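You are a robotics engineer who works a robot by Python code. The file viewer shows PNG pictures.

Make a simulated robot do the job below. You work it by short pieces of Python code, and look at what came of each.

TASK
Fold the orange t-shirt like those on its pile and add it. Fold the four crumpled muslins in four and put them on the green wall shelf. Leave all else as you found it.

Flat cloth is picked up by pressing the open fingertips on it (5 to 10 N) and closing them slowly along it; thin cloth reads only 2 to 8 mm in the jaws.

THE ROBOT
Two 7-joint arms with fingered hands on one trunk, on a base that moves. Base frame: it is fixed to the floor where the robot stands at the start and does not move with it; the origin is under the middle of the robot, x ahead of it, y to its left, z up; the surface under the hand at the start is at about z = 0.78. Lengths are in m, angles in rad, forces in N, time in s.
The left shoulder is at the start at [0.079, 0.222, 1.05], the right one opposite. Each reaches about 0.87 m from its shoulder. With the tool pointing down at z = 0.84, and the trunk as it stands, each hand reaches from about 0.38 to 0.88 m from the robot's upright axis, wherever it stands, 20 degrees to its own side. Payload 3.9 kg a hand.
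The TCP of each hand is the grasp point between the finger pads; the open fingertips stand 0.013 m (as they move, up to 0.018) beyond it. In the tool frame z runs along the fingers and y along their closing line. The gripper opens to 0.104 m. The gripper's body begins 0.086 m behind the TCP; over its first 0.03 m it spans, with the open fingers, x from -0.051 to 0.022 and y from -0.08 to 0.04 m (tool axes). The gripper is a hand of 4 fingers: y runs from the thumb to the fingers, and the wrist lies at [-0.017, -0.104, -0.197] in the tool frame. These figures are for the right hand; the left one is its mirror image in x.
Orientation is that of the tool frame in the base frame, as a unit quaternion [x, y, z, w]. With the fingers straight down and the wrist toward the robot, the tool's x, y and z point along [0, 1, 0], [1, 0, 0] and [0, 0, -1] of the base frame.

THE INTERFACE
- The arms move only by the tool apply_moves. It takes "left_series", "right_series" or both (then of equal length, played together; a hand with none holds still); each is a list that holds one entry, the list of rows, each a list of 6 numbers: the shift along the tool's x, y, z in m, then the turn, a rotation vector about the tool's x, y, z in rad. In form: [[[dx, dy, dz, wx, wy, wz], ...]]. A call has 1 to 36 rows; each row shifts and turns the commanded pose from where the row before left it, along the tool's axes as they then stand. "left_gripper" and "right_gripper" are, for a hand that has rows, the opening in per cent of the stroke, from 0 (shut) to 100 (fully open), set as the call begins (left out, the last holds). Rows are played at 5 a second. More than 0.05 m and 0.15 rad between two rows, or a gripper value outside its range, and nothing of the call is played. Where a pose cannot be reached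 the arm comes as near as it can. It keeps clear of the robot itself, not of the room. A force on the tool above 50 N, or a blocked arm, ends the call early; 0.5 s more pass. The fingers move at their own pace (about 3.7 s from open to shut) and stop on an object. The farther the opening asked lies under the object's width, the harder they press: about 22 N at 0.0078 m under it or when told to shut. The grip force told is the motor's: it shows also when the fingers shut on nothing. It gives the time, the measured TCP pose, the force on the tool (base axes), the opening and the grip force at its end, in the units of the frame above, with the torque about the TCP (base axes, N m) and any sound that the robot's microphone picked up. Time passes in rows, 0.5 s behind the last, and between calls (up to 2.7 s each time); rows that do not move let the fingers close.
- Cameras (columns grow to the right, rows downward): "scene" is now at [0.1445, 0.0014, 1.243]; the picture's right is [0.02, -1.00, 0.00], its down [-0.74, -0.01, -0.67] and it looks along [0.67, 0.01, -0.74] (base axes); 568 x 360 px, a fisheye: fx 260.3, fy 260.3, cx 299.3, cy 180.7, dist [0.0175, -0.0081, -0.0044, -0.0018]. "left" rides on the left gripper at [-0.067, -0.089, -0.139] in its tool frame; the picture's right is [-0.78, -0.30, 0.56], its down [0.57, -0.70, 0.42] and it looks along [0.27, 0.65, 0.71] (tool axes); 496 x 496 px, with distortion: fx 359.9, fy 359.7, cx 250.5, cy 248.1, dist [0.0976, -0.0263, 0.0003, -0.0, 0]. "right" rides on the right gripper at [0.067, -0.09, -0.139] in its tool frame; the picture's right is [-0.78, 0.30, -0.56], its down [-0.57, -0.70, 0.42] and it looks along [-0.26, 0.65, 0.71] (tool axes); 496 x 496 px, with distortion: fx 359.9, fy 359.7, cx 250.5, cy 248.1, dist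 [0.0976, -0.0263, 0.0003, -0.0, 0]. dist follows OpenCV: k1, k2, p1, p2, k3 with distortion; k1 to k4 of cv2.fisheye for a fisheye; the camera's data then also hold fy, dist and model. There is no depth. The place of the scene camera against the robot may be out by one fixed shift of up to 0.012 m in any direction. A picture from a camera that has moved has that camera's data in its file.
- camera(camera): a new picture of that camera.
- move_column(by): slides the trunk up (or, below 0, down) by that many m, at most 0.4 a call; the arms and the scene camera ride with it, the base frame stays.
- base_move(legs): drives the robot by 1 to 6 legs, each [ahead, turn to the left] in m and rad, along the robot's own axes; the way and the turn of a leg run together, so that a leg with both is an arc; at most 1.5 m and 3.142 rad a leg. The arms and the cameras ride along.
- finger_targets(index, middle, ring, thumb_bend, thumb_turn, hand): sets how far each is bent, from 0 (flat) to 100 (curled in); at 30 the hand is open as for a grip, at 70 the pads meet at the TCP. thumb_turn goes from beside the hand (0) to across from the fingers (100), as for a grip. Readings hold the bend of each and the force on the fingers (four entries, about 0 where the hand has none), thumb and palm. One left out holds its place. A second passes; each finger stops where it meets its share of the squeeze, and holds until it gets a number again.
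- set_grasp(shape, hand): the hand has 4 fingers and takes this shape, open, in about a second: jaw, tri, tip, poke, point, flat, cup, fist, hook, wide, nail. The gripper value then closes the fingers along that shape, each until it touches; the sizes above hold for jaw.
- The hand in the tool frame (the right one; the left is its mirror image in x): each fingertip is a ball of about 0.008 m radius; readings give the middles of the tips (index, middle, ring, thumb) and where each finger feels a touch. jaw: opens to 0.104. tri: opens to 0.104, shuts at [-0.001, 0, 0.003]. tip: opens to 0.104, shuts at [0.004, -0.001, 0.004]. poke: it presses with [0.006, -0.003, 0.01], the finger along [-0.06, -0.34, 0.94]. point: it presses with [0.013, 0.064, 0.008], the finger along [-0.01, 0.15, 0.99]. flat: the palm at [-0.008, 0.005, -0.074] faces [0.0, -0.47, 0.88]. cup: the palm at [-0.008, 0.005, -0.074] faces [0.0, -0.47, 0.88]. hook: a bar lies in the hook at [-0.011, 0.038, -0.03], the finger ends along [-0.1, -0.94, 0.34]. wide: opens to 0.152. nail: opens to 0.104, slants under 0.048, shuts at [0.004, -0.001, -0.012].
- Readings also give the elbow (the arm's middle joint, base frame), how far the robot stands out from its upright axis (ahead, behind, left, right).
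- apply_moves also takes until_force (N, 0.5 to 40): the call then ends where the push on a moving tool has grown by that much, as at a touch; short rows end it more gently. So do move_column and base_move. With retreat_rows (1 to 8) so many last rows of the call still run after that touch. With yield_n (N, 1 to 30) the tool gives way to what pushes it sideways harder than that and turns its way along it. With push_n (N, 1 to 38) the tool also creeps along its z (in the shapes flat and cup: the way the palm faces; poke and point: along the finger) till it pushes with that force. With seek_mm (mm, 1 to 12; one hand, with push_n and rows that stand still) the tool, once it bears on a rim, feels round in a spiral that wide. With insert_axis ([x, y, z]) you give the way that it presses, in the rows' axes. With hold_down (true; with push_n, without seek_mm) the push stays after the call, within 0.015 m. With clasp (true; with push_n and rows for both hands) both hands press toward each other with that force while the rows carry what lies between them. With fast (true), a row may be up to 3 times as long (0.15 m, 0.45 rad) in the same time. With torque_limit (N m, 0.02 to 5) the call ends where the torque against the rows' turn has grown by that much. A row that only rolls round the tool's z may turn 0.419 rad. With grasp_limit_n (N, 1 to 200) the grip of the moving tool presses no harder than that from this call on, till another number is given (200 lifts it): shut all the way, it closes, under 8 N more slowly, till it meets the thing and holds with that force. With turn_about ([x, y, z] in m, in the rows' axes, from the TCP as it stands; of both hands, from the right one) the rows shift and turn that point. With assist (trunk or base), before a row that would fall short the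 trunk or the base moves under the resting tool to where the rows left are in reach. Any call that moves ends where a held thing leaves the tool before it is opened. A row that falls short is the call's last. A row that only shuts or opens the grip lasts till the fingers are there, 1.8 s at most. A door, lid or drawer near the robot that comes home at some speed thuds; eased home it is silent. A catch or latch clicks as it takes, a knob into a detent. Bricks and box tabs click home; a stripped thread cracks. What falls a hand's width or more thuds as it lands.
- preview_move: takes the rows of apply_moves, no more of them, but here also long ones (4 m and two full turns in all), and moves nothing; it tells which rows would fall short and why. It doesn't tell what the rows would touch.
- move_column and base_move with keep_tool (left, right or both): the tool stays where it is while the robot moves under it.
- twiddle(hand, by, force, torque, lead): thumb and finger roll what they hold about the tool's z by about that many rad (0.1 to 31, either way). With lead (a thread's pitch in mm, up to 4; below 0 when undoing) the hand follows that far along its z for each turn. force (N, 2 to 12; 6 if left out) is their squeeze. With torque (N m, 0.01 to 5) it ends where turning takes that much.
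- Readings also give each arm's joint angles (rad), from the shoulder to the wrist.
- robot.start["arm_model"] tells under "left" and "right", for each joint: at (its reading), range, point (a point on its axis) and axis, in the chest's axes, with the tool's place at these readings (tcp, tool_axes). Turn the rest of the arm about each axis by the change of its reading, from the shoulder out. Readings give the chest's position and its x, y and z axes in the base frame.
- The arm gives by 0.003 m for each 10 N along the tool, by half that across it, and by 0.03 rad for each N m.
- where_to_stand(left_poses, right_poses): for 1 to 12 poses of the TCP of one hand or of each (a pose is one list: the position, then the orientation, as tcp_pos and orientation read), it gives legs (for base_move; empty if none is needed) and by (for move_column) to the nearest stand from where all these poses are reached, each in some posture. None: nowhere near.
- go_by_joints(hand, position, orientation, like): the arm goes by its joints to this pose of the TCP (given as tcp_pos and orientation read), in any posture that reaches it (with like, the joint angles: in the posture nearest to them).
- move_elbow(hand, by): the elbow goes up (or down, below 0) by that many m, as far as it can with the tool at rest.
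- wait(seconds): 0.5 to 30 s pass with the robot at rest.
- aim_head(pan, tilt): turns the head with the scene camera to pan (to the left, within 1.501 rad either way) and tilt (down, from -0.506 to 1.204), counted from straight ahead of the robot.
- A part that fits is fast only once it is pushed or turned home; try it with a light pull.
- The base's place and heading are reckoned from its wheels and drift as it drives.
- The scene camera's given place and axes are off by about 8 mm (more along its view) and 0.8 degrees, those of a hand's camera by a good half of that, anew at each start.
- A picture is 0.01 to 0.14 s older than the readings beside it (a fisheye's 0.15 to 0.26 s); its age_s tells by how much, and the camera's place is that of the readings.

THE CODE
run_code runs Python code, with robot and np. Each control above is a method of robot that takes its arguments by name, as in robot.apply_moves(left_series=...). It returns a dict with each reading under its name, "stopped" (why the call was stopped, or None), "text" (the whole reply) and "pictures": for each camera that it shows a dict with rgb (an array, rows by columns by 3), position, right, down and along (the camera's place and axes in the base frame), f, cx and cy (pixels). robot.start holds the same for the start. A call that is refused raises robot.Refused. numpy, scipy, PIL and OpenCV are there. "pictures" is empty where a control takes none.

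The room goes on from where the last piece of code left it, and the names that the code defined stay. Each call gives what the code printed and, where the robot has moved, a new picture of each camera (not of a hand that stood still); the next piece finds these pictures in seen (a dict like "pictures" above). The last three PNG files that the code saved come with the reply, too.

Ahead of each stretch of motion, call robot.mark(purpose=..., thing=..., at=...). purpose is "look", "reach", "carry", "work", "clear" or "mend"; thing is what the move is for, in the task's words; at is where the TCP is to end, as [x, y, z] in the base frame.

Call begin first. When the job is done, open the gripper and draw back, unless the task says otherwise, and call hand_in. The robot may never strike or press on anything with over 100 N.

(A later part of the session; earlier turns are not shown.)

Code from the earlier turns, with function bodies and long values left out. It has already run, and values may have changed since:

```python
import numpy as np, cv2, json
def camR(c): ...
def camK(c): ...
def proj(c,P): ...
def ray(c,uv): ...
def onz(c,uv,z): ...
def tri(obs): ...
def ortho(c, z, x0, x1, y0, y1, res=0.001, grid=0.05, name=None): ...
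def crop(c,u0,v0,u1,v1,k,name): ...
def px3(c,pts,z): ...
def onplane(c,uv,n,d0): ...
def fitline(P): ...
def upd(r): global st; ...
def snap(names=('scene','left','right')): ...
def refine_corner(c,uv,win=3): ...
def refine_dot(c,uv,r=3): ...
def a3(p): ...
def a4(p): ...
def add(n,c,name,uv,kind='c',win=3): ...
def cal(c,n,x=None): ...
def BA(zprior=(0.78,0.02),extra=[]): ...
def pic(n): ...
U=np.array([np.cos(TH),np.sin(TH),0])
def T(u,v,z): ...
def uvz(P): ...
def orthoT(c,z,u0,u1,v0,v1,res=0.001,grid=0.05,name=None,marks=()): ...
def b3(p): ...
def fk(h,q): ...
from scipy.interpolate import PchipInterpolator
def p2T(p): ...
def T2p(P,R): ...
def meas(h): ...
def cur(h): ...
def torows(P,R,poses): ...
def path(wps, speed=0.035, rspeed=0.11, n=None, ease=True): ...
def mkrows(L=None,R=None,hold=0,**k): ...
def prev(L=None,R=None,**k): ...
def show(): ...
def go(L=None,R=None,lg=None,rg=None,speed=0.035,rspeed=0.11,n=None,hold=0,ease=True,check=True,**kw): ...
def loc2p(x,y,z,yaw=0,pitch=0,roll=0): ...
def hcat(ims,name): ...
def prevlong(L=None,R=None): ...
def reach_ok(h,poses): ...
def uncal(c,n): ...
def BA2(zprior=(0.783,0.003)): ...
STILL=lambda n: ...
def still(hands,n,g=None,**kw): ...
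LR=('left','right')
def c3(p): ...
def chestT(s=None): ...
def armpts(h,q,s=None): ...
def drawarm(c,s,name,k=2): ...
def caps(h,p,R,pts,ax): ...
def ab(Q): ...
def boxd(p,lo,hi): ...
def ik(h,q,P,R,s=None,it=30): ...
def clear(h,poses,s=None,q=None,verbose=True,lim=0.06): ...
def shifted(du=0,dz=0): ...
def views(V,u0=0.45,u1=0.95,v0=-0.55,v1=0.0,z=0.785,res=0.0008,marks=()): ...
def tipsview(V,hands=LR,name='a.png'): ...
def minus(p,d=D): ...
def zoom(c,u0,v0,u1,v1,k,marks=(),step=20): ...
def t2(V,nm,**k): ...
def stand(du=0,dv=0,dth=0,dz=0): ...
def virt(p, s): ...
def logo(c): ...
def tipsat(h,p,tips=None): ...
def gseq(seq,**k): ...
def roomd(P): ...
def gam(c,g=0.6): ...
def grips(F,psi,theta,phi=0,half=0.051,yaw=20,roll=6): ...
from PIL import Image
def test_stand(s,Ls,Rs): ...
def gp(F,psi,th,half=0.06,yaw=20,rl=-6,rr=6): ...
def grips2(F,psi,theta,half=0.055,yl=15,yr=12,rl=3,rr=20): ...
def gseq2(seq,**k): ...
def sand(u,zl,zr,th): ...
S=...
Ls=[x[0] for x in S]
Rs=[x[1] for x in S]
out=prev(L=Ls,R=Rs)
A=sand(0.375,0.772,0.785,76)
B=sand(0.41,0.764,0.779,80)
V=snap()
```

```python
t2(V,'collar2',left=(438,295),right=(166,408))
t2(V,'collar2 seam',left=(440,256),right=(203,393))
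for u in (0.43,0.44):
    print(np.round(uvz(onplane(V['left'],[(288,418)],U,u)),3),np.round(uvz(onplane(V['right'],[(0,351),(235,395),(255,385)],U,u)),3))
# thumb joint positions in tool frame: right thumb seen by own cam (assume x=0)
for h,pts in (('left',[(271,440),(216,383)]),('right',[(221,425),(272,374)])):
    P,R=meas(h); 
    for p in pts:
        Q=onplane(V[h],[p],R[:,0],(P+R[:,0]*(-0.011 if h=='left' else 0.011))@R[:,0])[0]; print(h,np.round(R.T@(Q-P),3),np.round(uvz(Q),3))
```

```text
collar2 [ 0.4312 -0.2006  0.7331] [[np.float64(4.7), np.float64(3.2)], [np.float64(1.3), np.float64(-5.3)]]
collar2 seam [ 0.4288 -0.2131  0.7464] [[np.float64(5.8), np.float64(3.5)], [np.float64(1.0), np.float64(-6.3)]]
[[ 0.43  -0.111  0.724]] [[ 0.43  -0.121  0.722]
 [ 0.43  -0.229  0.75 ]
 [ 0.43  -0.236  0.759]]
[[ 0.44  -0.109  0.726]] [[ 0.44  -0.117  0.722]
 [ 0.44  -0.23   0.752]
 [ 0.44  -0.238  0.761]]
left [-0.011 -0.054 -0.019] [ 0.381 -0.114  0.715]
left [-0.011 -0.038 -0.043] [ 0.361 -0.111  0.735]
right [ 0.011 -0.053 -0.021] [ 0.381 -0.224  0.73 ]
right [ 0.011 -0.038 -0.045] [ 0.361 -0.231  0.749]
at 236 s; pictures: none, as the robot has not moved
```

```python
def goT(ts,L=None,R=None,lg=None,rg=None,check=True,dry=False,**kw):
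    a={};out={}
    t=np.arange(1,int(round(ts[-1]/0.2))+1)*0.2
    for h,w in(('left',L),('right',R)):
        if w is None: continue
        c=np.array(cur(h),float); w=np.array([c]+[list(x) for x in w],float)
        out[h]=PchipInterpolator([0]+list(ts),w)(t); a[h+'_series']=[torows(*meas(h),out[h])]
    if check or dry:
        tx=robot.preview_move(**a)['text']
        if dry: print([l for l in tx.split('\n') if 'fingertips' not in l]); return out
        if 'fall short' in tx: raise Exception(tx)
    if lg is not None: a['left_gripper']=lg
    if rg is not None: a['right_gripper']=rg
    return upd(robot.apply_moves(**a,**kw))
B=sand(0.462,0.760,0.779,80); B[1][0]=0.467
r=go(L=[B[0]],R=[B[1]],speed=0.02,until_force=6); show()
V=snap()
hcat([Image.fromarray(V['left']['rgb']).resize((744,744)),Image.fromarray(V['right']['rgb']).resize((744,744))],'a.png')
```

```text
left [  0.4618  -0.1106   0.76   -34.157   79.4006  23.7318] F [1.0, 0.7, 0.7] open 0.1011 grip 0.0 ff [0.0, 0.1, 0.0, 0.0, 0.0, 0.0] elb [0.072 0.099 0.94 ] q [0.218, 0.473, -1.112, 1.044, -2.32, -1.283, 2.864]
right [ 0.4676 -0.2229  0.7793 23.4372 80.9347 -2.9045] F [0.8, 0.3, 0.0] open 0.1024 grip 0.1 ff [0.0, 0.0, 0.1, 0.0, 0.1, 0.0] elb [ 0.156 -0.55   0.926] q [-0.115, 0.415, -0.801, 1.236, -2.36, -1.299, 2.693]
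clock 238.6 chest [0.1064, -0.2347, 1.1995] base [0.1064, -0.2355, 0.636]
at 239 s; pictures: scene, right, left, a.png
```

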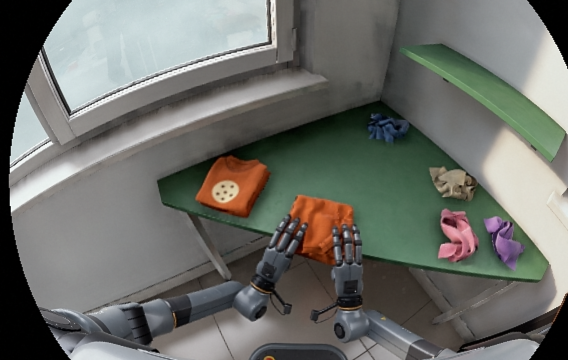

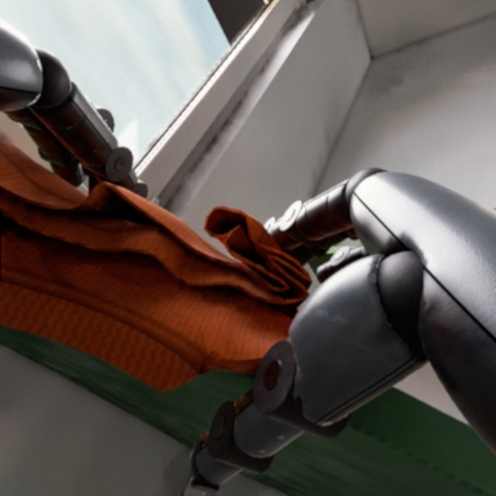

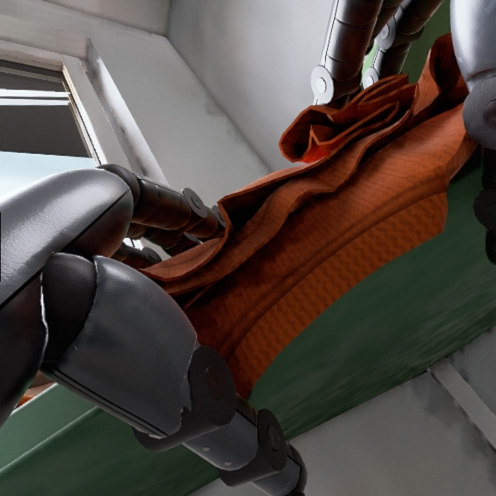

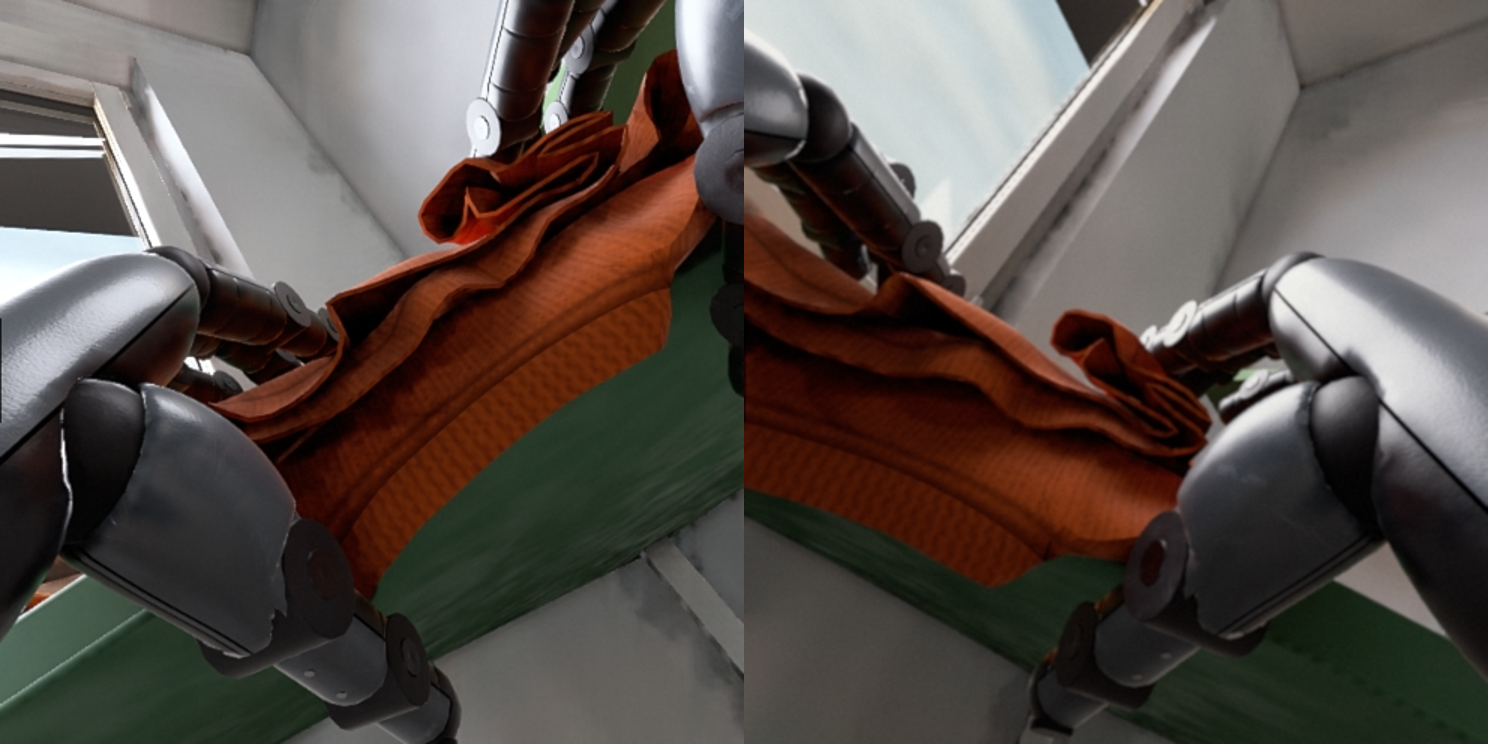

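```python
def S2(ul,zl,ur,zr,th):
    a=sand(ul,zl,zr,th); a[1][0]=ur; return a
S=[S2(0.452,0.767,0.459,0.786,80),S2(0.436,0.781,0.442,0.795,80),S2(0.429,0.790,0.435,0.797,79)]
r=goT([0.6,1.2,1.8],L=[x[0] for x in S],R=[x[1] for x in S],lg=48,rg=48); show()
for h in LR: print(h,np.round(tipsat(h,cur(h)),3))
V=snap()
hcat([Image.fromarray(V['left']['rgb']).resize((744,744)),Image.fromarray(V['right']['rgb']).resize((744,744))],'a.png')
```

```text
left [  0.4288  -0.111    0.7899 -29.863   78.3908  19.3856] F [1.0, 0.5, 0.6] open 0.0291 grip 1.2 ff [0.1, 0.0, 0.1, 0.1, 0.0, 0.0] elb [0.034 0.127 0.951] q [0.122, 0.607, -1.096, 1.309, -2.3, -1.204, 2.777]
right [ 0.4345 -0.2229  0.7974 23.02   79.6919 -2.9183] F [0.9, 0.2, -0.3] open 0.0261 grip 1.4 ff [0.0, 0.0, 0.0, 0.0, 0.1, 0.0] elb [ 0.133 -0.568  0.933] q [-0.201, 0.459, -0.831, 1.384, -2.344, -1.276, 2.606]
clock 240.9 chest [0.1062, -0.2349, 1.1996] base [0.1064, -0.2355, 0.636]
left [[ 0.434 -0.122  0.807]
 [ 0.439 -0.102  0.811]
 [ 0.438 -0.082  0.808]
 [ 0.427 -0.109  0.768]]
right [[ 0.438 -0.213  0.814]
 [ 0.444 -0.231  0.815]
 [ 0.448 -0.251  0.813]
 [ 0.433 -0.223  0.776]]
at 241 s; pictures: scene, right, left, a.png
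```

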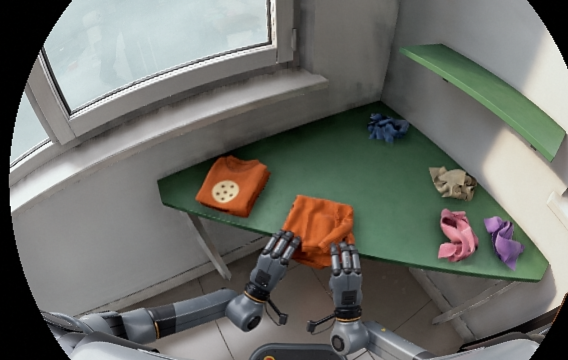

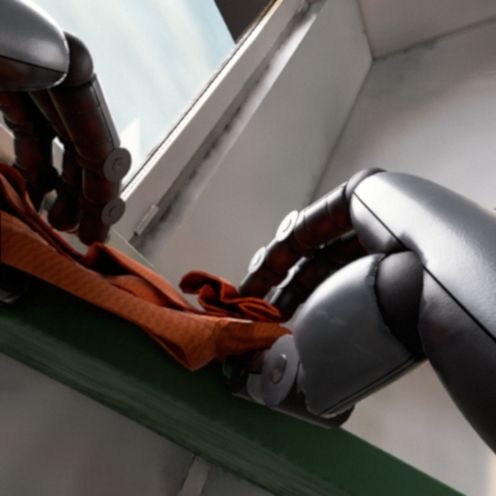

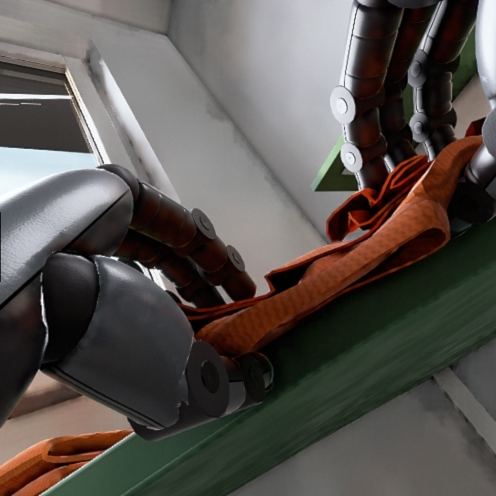

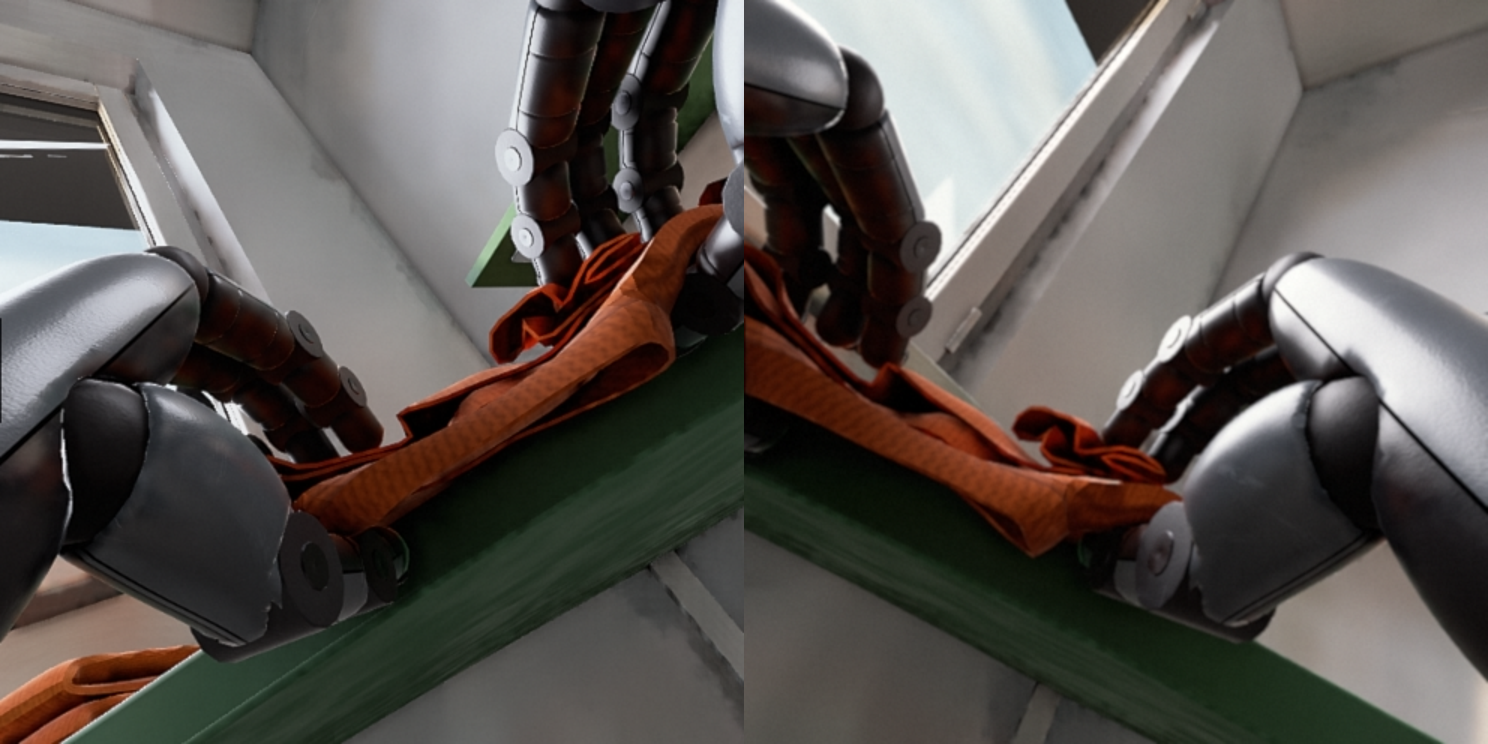

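```python
S=[S2(0.429,0.788,0.434,0.792,77)]
r=goT([1.0],L=[x[0] for x in S],R=[x[1] for x in S],lg=0,rg=0); show()
V=snap()
hcat([Image.fromarray(V['left']['rgb']).resize((744,744)),Image.fromarray(V['right']['rgb']).resize((744,744))],'a.png')
views(V,0.35,0.70,-0.36,0.25,0.80,0.0006); 
hcat([Image.fromarray(V['left']['rgb']).resize((744,744)),Image.fromarray(V['right']['rgb']).resize((744,744))],'b.png')
```

```text
left [  0.429   -0.1113   0.7883 -26.5845  76.672   15.8876] F [0.8, 0.5, 2.1] open 0.0094 grip 21.7 ff [0.1, 0.0, 0.0, 0.0, 0.0, 0.0] elb [0.031 0.13  0.953] q [0.117, 0.623, -1.098, 1.337, -2.281, -1.168, 2.768]
right [ 0.434  -0.2228  0.7918 17.1278 77.6134  3.2364] F [0.8, -0.3, 0.4] open 0.0096 grip 21.4 ff [0.0, 0.1, 0.1, 0.1, 0.0, 0.0] elb [ 0.13  -0.568  0.933] q [-0.209, 0.459, -0.833, 1.391, -2.321, -1.251, 2.613]
clock 242.7 chest [0.1062, -0.2349, 1.1996] base [0.1064, -0.2355, 0.636]
at 243 s; pictures: scene, right, left, a.png, b.png
```

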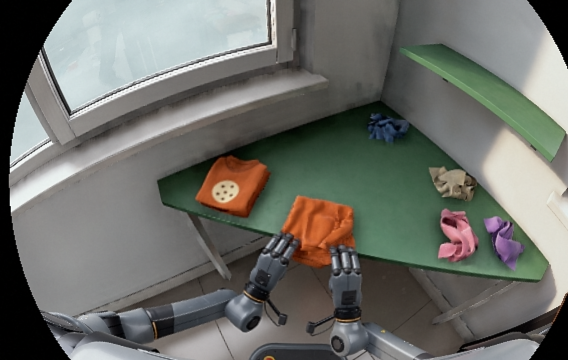

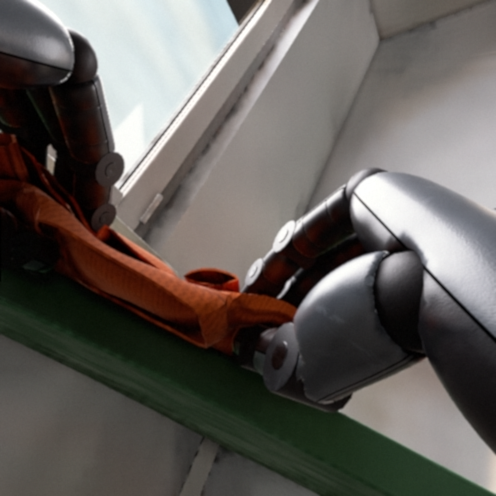

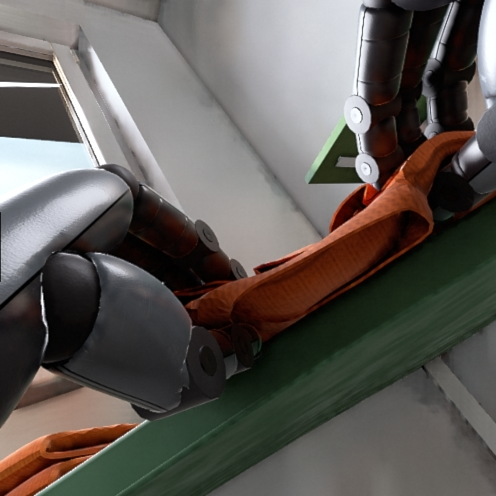

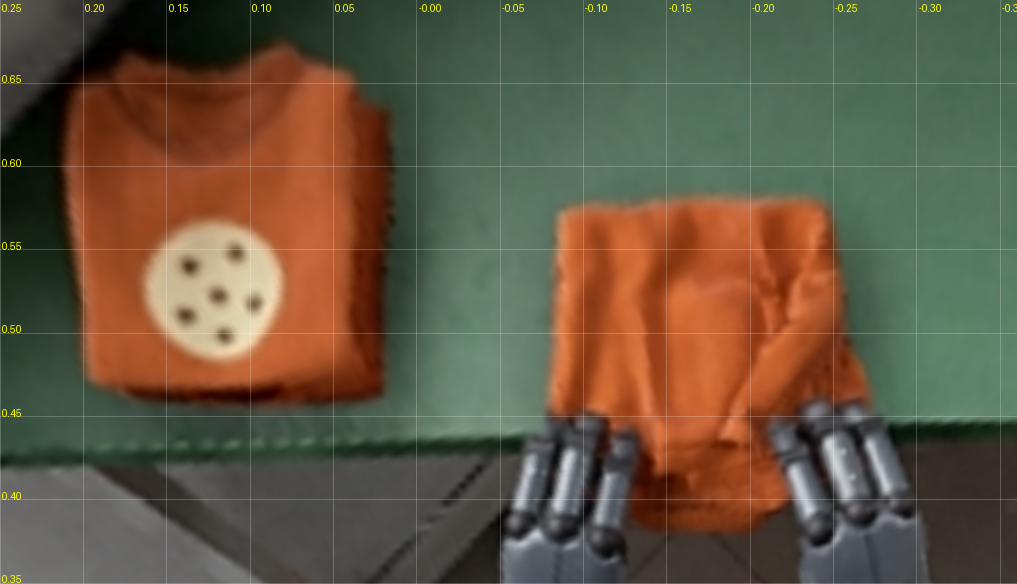

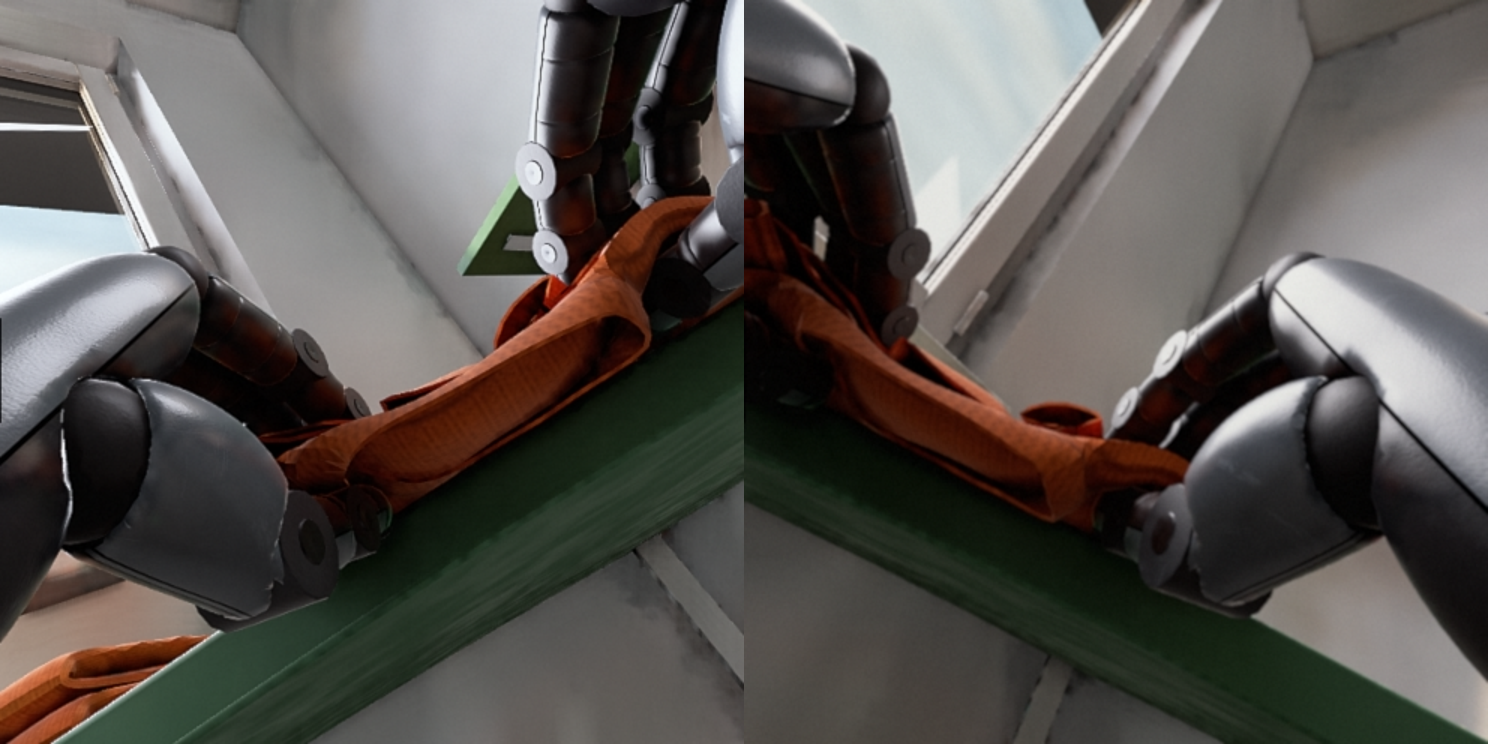

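```python
orthoT(V['scene'],0.822,0.40,0.72,-0.05,0.27,0.0004,name='a.png')
GK=dict(half=0.056,yl=6,yr=4,rl=10,rr=20)
seq=[((0.445,-0.167,0.825),0,64),((0.49,-0.16,0.91),0,46),((0.505,-0.11,0.985),0,36),((0.47,0.02,1.005),0,34),((0.445,0.106,0.995),0,32)]
Ls,Rs=gseq2(seq,**GK)
out=prev(L=Ls,R=Rs); clear('left',out['left']);clear('right',out['right'])
for the,ue in [(15,0.575),(5,0.575),(25,0.59)]:
    seq2=seq+[((0.47,0.106,0.962),0,28),((0.525,0.106,0.915),0,(28+the)/2),((ue,0.106,0.865),0,the)]
    L2,R2=gseq2(seq2,**GK)
    out=prev(L=L2,R=R2); clear('left',out['left']);clear('right',out['right'])
```

```text
16 rows: ['every row is in reach']
left ikerr 0.000 {}
right ikerr 0.000 {}
22 rows: ['every row is in reach']
left ikerr 0.000 {'leftwall': (0.059, 'finger', 21), 'lsill': (0.025, 'knuckle', 21)}
right ikerr 0.000 {}
22 rows: ['every row is in reach']
left ikerr 0.000 {'leftwall': (0.051, 'knuckle', 21), 'lsill': (0.013, 'knuckle', 21)}
right ikerr 0.000 {}
22 rows: ['every row is in reach']
left ikerr 0.000 {'leftwall': (0.055, 'finger', 21), 'lsill': (0.026, 'knuckle', 21)}
right ikerr 0.000 {}
at 243 s; pictures: scene, a.png
```

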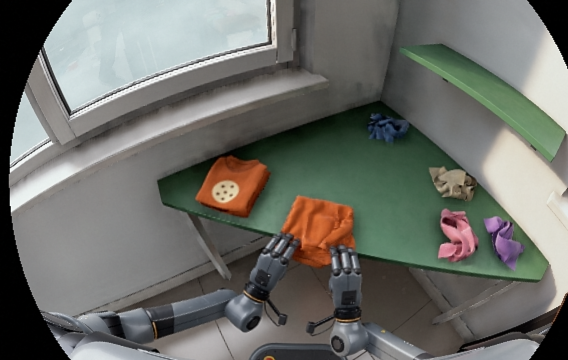

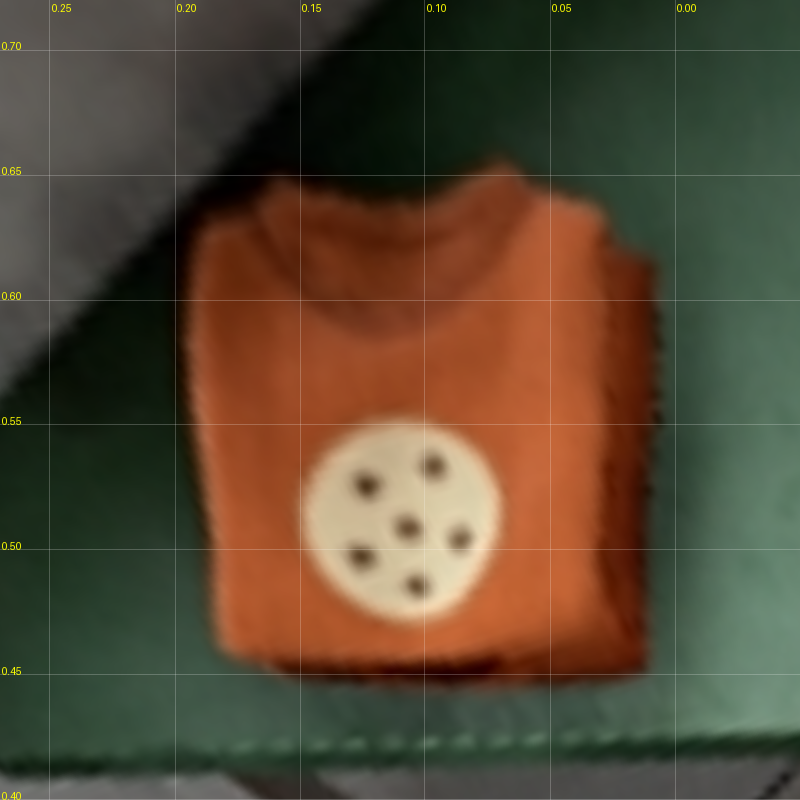

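```python
robot.mark(purpose='carry',thing='orange t-shirt',at=list(T(0.58,0.164,0.86)))
r=go(L=Ls,R=Rs,speed=0.03); show()
V=snap()
hcat([Image.fromarray(V['left']['rgb']).resize((744,744)),Image.fromarray(V['right']['rgb']).resize((744,744))],'a.png')
zoom(V['scene'],120,90,300,260,5.5).save('b.png')
```

```text
left [ 0.4454  0.1616  0.9946 -7.4315 33.0553 -5.8878] F [0.9, -1.1, 0.1] open 0.0006 grip 22.1 ff [0.1, 0.0, 0.1, 0.0, 0.0, 0.0] elb [-0.08   0.246  1.169] q [-0.414, 1.471, -0.063, 2.105, -0.19, 0.042, 1.532]
right [ 0.4444  0.0501  0.9944  4.4412 33.3938 17.5682] F [0.4, 1.3, 0.1] open 0.0032 grip 21.9 ff [0.1, 0.0, 0.0, 0.1, 0.1, 0.0] elb [ 0.285 -0.358  0.96 ] q [0.562, -0.037, -1.183, 1.698, -0.71, -1.518, 1.511]
clock 247.6 chest [0.1062, -0.2346, 1.2003] base [0.1064, -0.2355, 0.636]
at 248 s; pictures: scene, right, left, a.png, b.png
```

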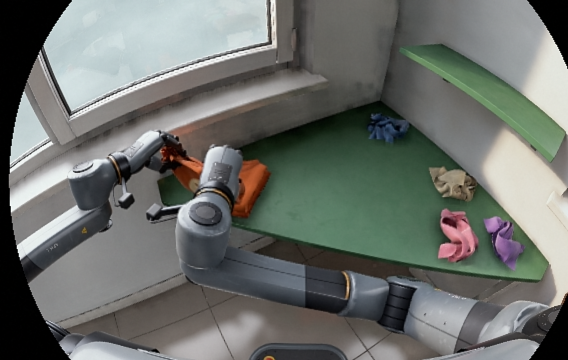

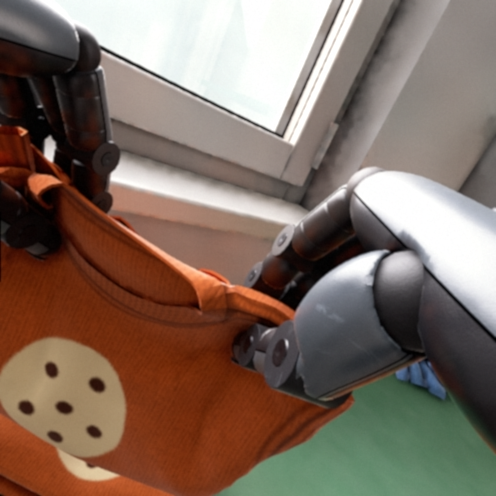

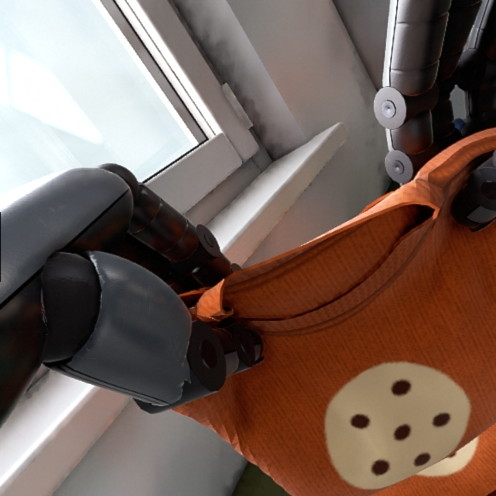

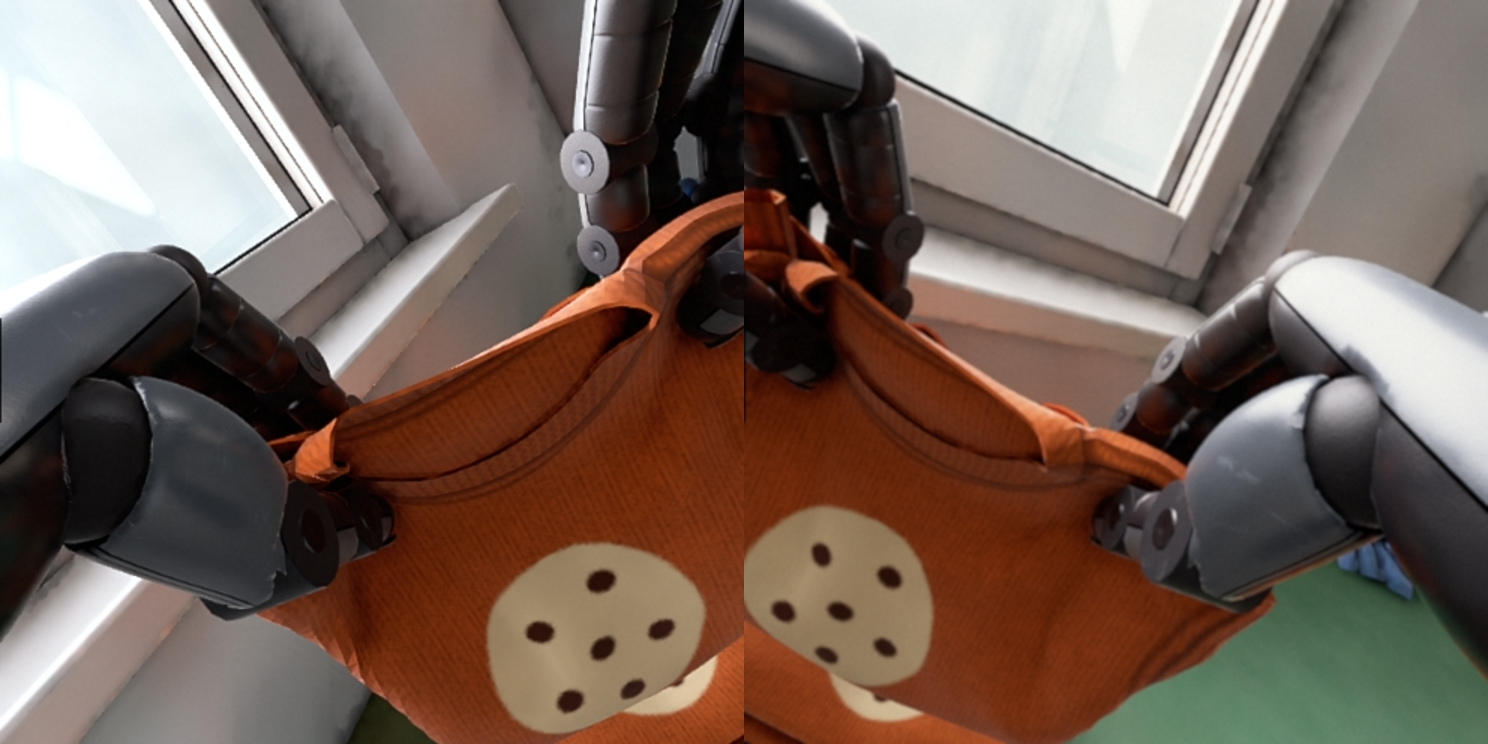

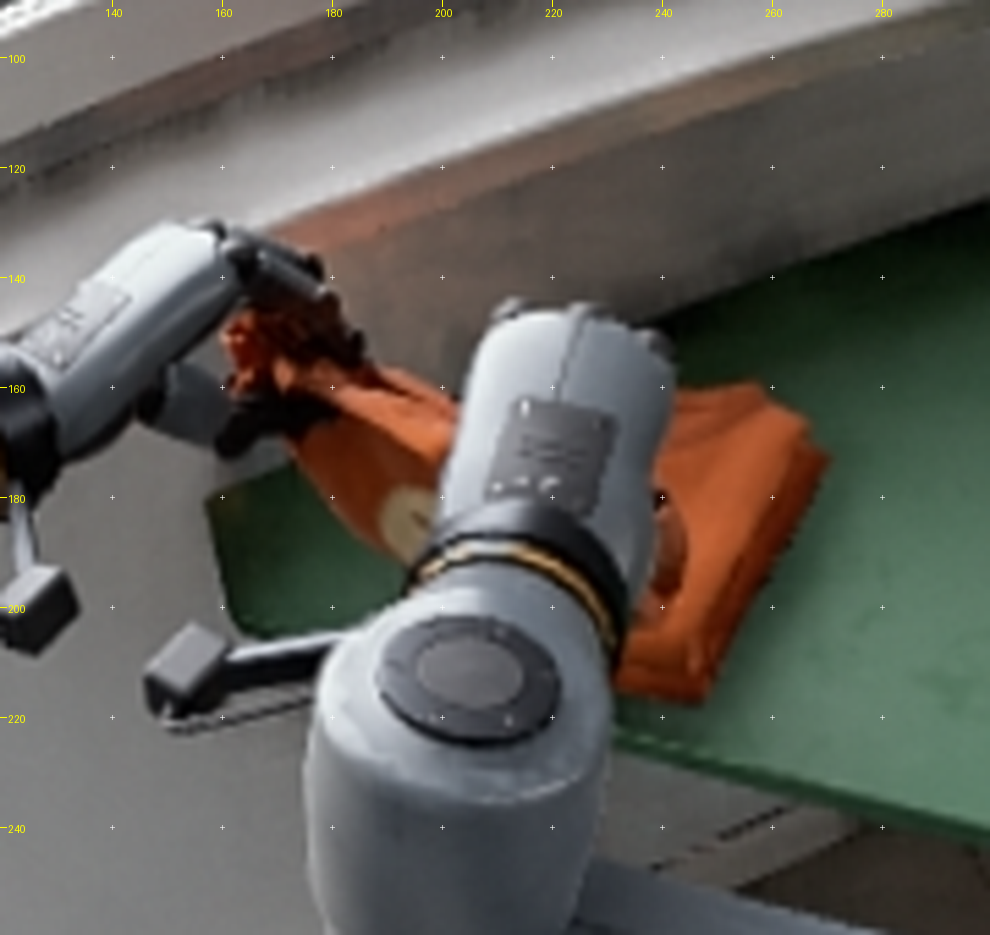

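```python
D=[t2(V,n,left=a,right=b) for n,a,b in [('UL',(360,421),(52,369)),('UR',(401,387),(96,385)),('C',(402,432),(64,407)),('R',(440,419),(94,432)),('LL',(380,467),(26,407)),('B',(422,459),(55,436))]]
for u in (0.46,0.47,0.48):
    print(u,np.round(uvz(onplane(V['right'],[(0,412),(58,450),(110,472),(165,494),(222,490),(275,452),(352,400)],U,u)),3).tolist())
    print(u,np.round(uvz(onplane(V['left'],[(495,425),(440,462),(400,487),(250,462),(180,412)],U,u)),3).tolist())
```

```text
UL [0.434  0.1369 0.9246] [[np.float64(-0.8), np.float64(-0.9)], [np.float64(-0.5), np.float64(1.0)]]
UR [0.432  0.1113 0.9304] [[np.float64(-0.4), np.float64(-0.2)], [np.float64(-0.1), np.float64(0.4)]]
C [0.4327 0.1231 0.9076] [[np.float64(-0.8), np.float64(-0.8)], [np.float64(-0.5), np.float64(1.0)]]
R [0.436  0.1038 0.8985] [[np.float64(-0.5), np.float64(-0.3)], [np.float64(-0.1), np.float64(0.6)]]
LL [0.4321 0.142  0.8973] [[np.float64(-0.8), np.float64(-0.7)], [np.float64(-0.4), np.float64(0.9)]]
B [0.4345 0.1225 0.8854] [[np.float64(-1.0), np.float64(-1.0)], [np.float64(-0.6), np.float64(1.2)]]
0.46 [[0.46, 0.171, 0.852], [0.46, 0.127, 0.846], [0.46, 0.09, 0.849], [0.46, 0.053, 0.855], [0.46, 0.023, 0.878], [0.46, 0.006, 0.92], [0.46, -0.015, 0.974]]
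0.46 [[0.46, 0.076, 0.847], [0.46, 0.115, 0.844], [0.46, 0.143, 0.843], [0.46, 0.205, 0.915], [0.46, 0.216, 0.966]]
0.47 [[0.47, 0.177, 0.839], [0.47, 0.131, 0.833], [0.47, 0.092, 0.837], [0.47, 0.052, 0.842], [0.47, 0.02, 0.867], [0.47, 0.003, 0.912], [0.47, -0.019, 0.968]]
0.47 [[0.47, 0.073, 0.834], [0.47, 0.114, 0.83], [0.47, 0.144, 0.83], [0.47, 0.21, 0.906], [0.47, 0.222, 0.96]]
0.48 [[0.48, 0.183, 0.827], [0.48, 0.134, 0.82], [0.48, 0.093, 0.824], [0.48, 0.051, 0.83], [0.48, 0.018, 0.856], [0.48, 0.0, 0.903], [0.48, -0.023, 0.962]]
0.48 [[0.48, 0.071, 0.821], [0.48, 0.114, 0.817], [0.48, 0.146, 0.817], [0.48, 0.214, 0.897], [0.48, 0.227, 0.954]]
at 248 s; pictures: none, as the robot has not moved
```

```python
seq=[((0.462,0.107,0.982),1,22),((0.476,0.107,0.965),1,16),((0.525,0.108,0.944),1,12),((0.562,0.108,0.912),1,12)]
Ls,Rs=gseq2(seq,**GK)
out=prev(L=Ls,R=Rs,speed=0.018); clear('left',out['left']);clear('right',out['right'])
```

```text
11 rows: ['every row is in reach']
left ikerr 0.000 {'lsill': (0.028, 'finger', 10)}
right ikerr 0.000 {}
at 248 s; pictures: scene
```

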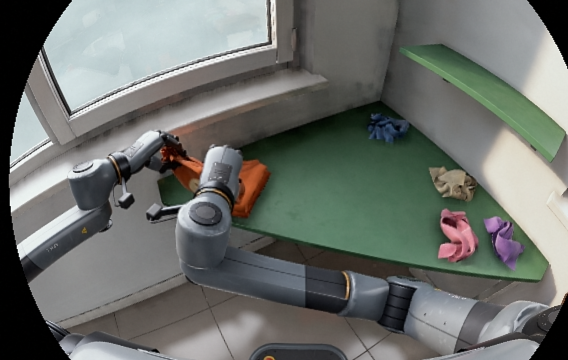

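```python
r=go(L=Ls,R=Rs,speed=0.018); show()
V=snap()
hcat([Image.fromarray(V['left']['rgb']).resize((744,744)),Image.fromarray(V['right']['rgb']).resize((744,744))],'a.png')
zoom(V['scene'],140,90,320,260,5.5).save('b.png')
```

```text
left [ 0.561   0.1642  0.9113 -5.0406 12.6758 -8.9047] F [0.3, -0.9, 0.0] open 0.0006 grip 22.1 ff [0.1, 0.0, 0.1, 0.0, 0.1, 0.1] elb [0.111 0.26  1.234] q [1.232, 1.426, -1.731, 1.817, 0.799, -0.122, 1.023]
right [ 0.5635  0.0524  0.9117  5.1826 13.4262 19.0544] F [-0.1, 1.1, 0.1] open 0.003 grip 22.2 ff [0.0, 0.0, 0.0, 0.0, 0.1, 0.1] elb [ 0.361 -0.376  1.009] q [0.81, 0.145, -1.089, 1.475, -0.084, -1.278, 1.635]
clock 250.8 chest [0.1063, -0.2344, 1.2001] base [0.1064, -0.2355, 0.636]
at 251 s; pictures: scene, right, left, a.png, b.png
```

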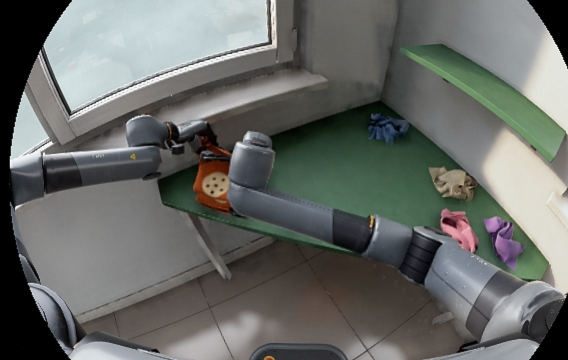

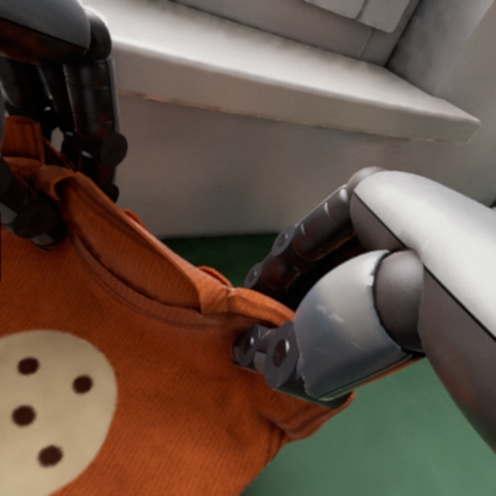

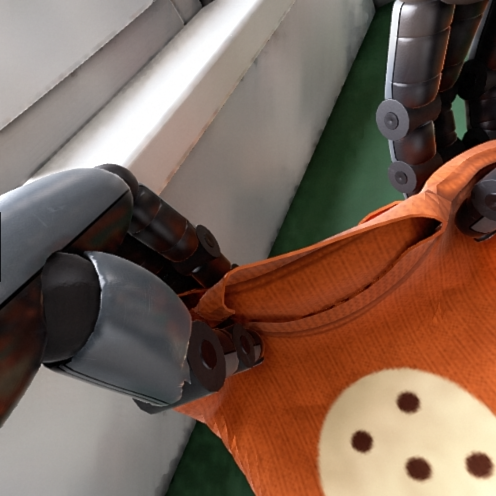

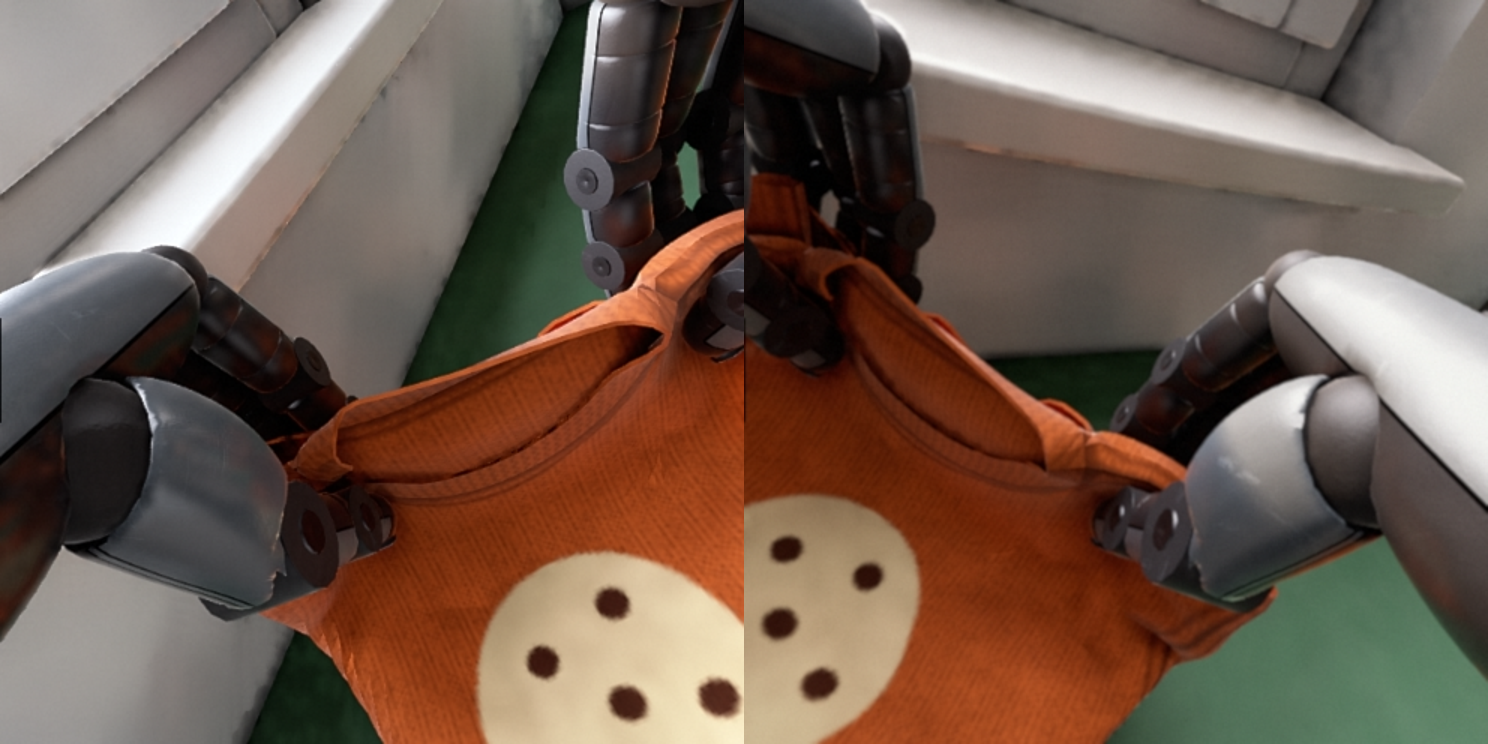

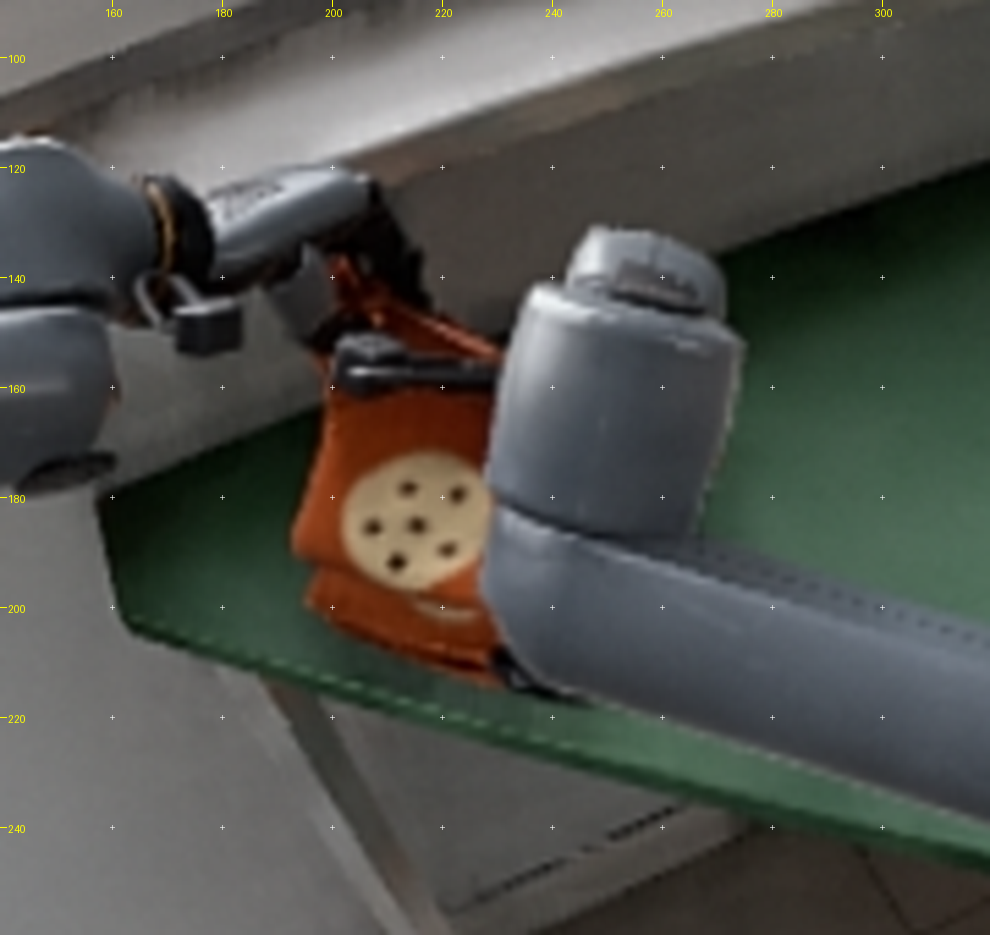

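```python
for n,a,b,c in [('UL',(361,441),(28,366),(213.8,178.3)),('UR',(408,402),(82,384),(222.8,179.6)),('C',(418,468),(24,415),(215.4,185)),('R',(479,465),(50,455),(221,189.5))]:
    t2(V,n,left=a,right=b,scene=c)
for z in (0.822,0.83,0.84,0.85):
    print(z,np.round(uvz(onz(V['scene'],[(192.5,190),(205,194.5),(215,197.5),(227,201),(211.7,191.7),(195,199),(210,205.5),(228,209.5)],z))[:,:2],3).tolist())
```

```text
UL [0.5179 0.1417 0.8585] [[np.float64(-3.6), np.float64(-5.8)], [np.float64(2.0), np.float64(5.3)], [np.float64(-0.9), np.float64(0.1)]]
UR [0.5226 0.115  0.857 ] [[np.float64(-5.1), np.float64(-4.6)], [np.float64(2.5), np.float64(5.9)], [np.float64(-0.8), np.float64(0.0)]]
C [0.5002 0.1269 0.8558] [[np.float64(-4.9), np.float64(-5.9)], [np.float64(1.3), np.float64(6.4)], [np.float64(-0.7), np.float64(-0.0)]]
R [0.4933 0.1066 0.8518] [[np.float64(-6.6), np.float64(-6.3)], [np.float64(2.1), np.float64(7.0)], [np.float64(-0.8), np.float64(0.0)]]
0.822 [[0.485, 0.205], [0.482, 0.159], [0.482, 0.126], [0.482, 0.087], [0.497, 0.145], [0.459, 0.18], [0.453, 0.126], [0.458, 0.072]]
0.83 [[0.48, 0.199], [0.478, 0.154], [0.477, 0.121], [0.477, 0.083], [0.492, 0.14], [0.454, 0.175], [0.449, 0.122], [0.453, 0.068]]
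0.84 [[0.474, 0.192], [0.472, 0.148], [0.472, 0.115], [0.472, 0.077], [0.486, 0.134], [0.449, 0.168], [0.444, 0.116], [0.448, 0.063]]
0.85 [[0.468, 0.185], [0.466, 0.141], [0.466, 0.109], [0.466, 0.072], [0.48, 0.127], [0.443, 0.161], [0.438, 0.11], [0.442, 0.058]]
at 251 s; pictures: none, as the robot has not moved
```

```python
def line3(c1,p1,c2,p2):
    d1=ray(c1,p1);d2=ray(c2,p2); n1=np.cross(d1[0],d1[-1]); n2=np.cross(d2[0],d2[-1])
    return uvz(onplane(c1,p1,n2,n2@c2['position']))
print('lower',np.round(line3(V['left'],[(163,190),(215,117),(268,38)],V['right'],[(120,95),(290,117),(440,140)]),3))
print('lower',np.round(line3(V['left'],[(163,190),(215,117),(268,38)],V['scene'],[(210,123),(280,96)]),3))
print('upper',np.round(line3(V['left'],[(130,160),(190,80),(250,0)],V['right'],[(115,55),(290,92),(460,120)]),3))
```

```text
lower [[0.57  0.149 0.986]
 [0.598 0.117 0.989]
 [0.658 0.069 0.988]]
lower [[ 0.704  0.176  0.934]
 [ 0.812  0.11   0.923]
 [ 0.997 -0.014  0.912]]
upper [[ 0.649  0.168  0.98 ]
 [ 1.122  0.103  0.902]
 [-2.046  0.725  1.38 ]]
at 251 s; pictures: none, as the robot has not moved
```

```python
for c,p,z in [('left',[(163,190),(215,117),(268,38)],0.948),('right',[(120,95),(290,117),(440,140)],0.948),('left',[(130,160),(190,80),(250,0)],0.98),('right',[(115,55),(290,92),(460,120)],0.98)]:
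    Q=uvz(onz(V[c],p,z)); print(c,z,np.round([ab(q) for q in Q],3).tolist())
for F,th,rl,rr in [((0.585,0.106,0.885),12,10,20),((0.585,0.104,0.885),12,0,26),((0.595,0.104,0.868),15,-3,28),((0.595,0.104,0.868),22,0,26),((0.585,0.09,0.93),15,-3,28)]:
    g=grips2(F,1,th,half=0.056,yl=8,yr=4,rl=rl,rr=rr)
    print(F,th,rl); clear('left',[g['left']]); 
    cams=[uvz(p2T(g[h])[0]+p2T(g[h])[1]@np.array([-0.067 if h=='left' else 0.067,-0.089,-0.139])) for h in LR]; print(np.linalg.norm(cams[0]-cams[1]).round(3))
```

```text
left 0.948 [[0.353, 0.592], [0.438, 0.597], [0.572, 0.608]]
right 0.948 [[0.322, 0.604], [0.476, 0.625], [0.72, 0.635]]
left 0.98 [[0.341, 0.579], [0.434, 0.595], [0.586, 0.618]]
right 0.98 [[0.311, 0.576], [0.437, 0.587], [0.7, 0.617]]
(0.585, 0.106, 0.885) 12 10
left ikerr 0.000 {'leftwall': (0.051, 'finger', 0), 'lsill': (0.015, 'finger', 0)}
0.074
(0.585, 0.104, 0.885) 12 0
left ikerr 0.000 {'leftwall': (0.059, 'finger', 0), 'lsill': (0.021, 'finger', 0)}
0.066
(0.595, 0.104, 0.868) 15 -3
left ikerr 0.000 {'leftwall': (0.056, 'finger', 0), 'lsill': (0.023, 'finger', 0)}
0.065
(0.595, 0.104, 0.868) 22 0
left ikerr 0.000 {'leftwall': (0.059, 'finger', 0), 'lsill': (0.025, 'finger', 0)}
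0.066
(0.585, 0.09, 0.93) 15 -3
left ikerr 0.000 {'lsill': (0.036, 'finger', 0)}
0.065
at 251 s; pictures: none, as the robot has not moved
```

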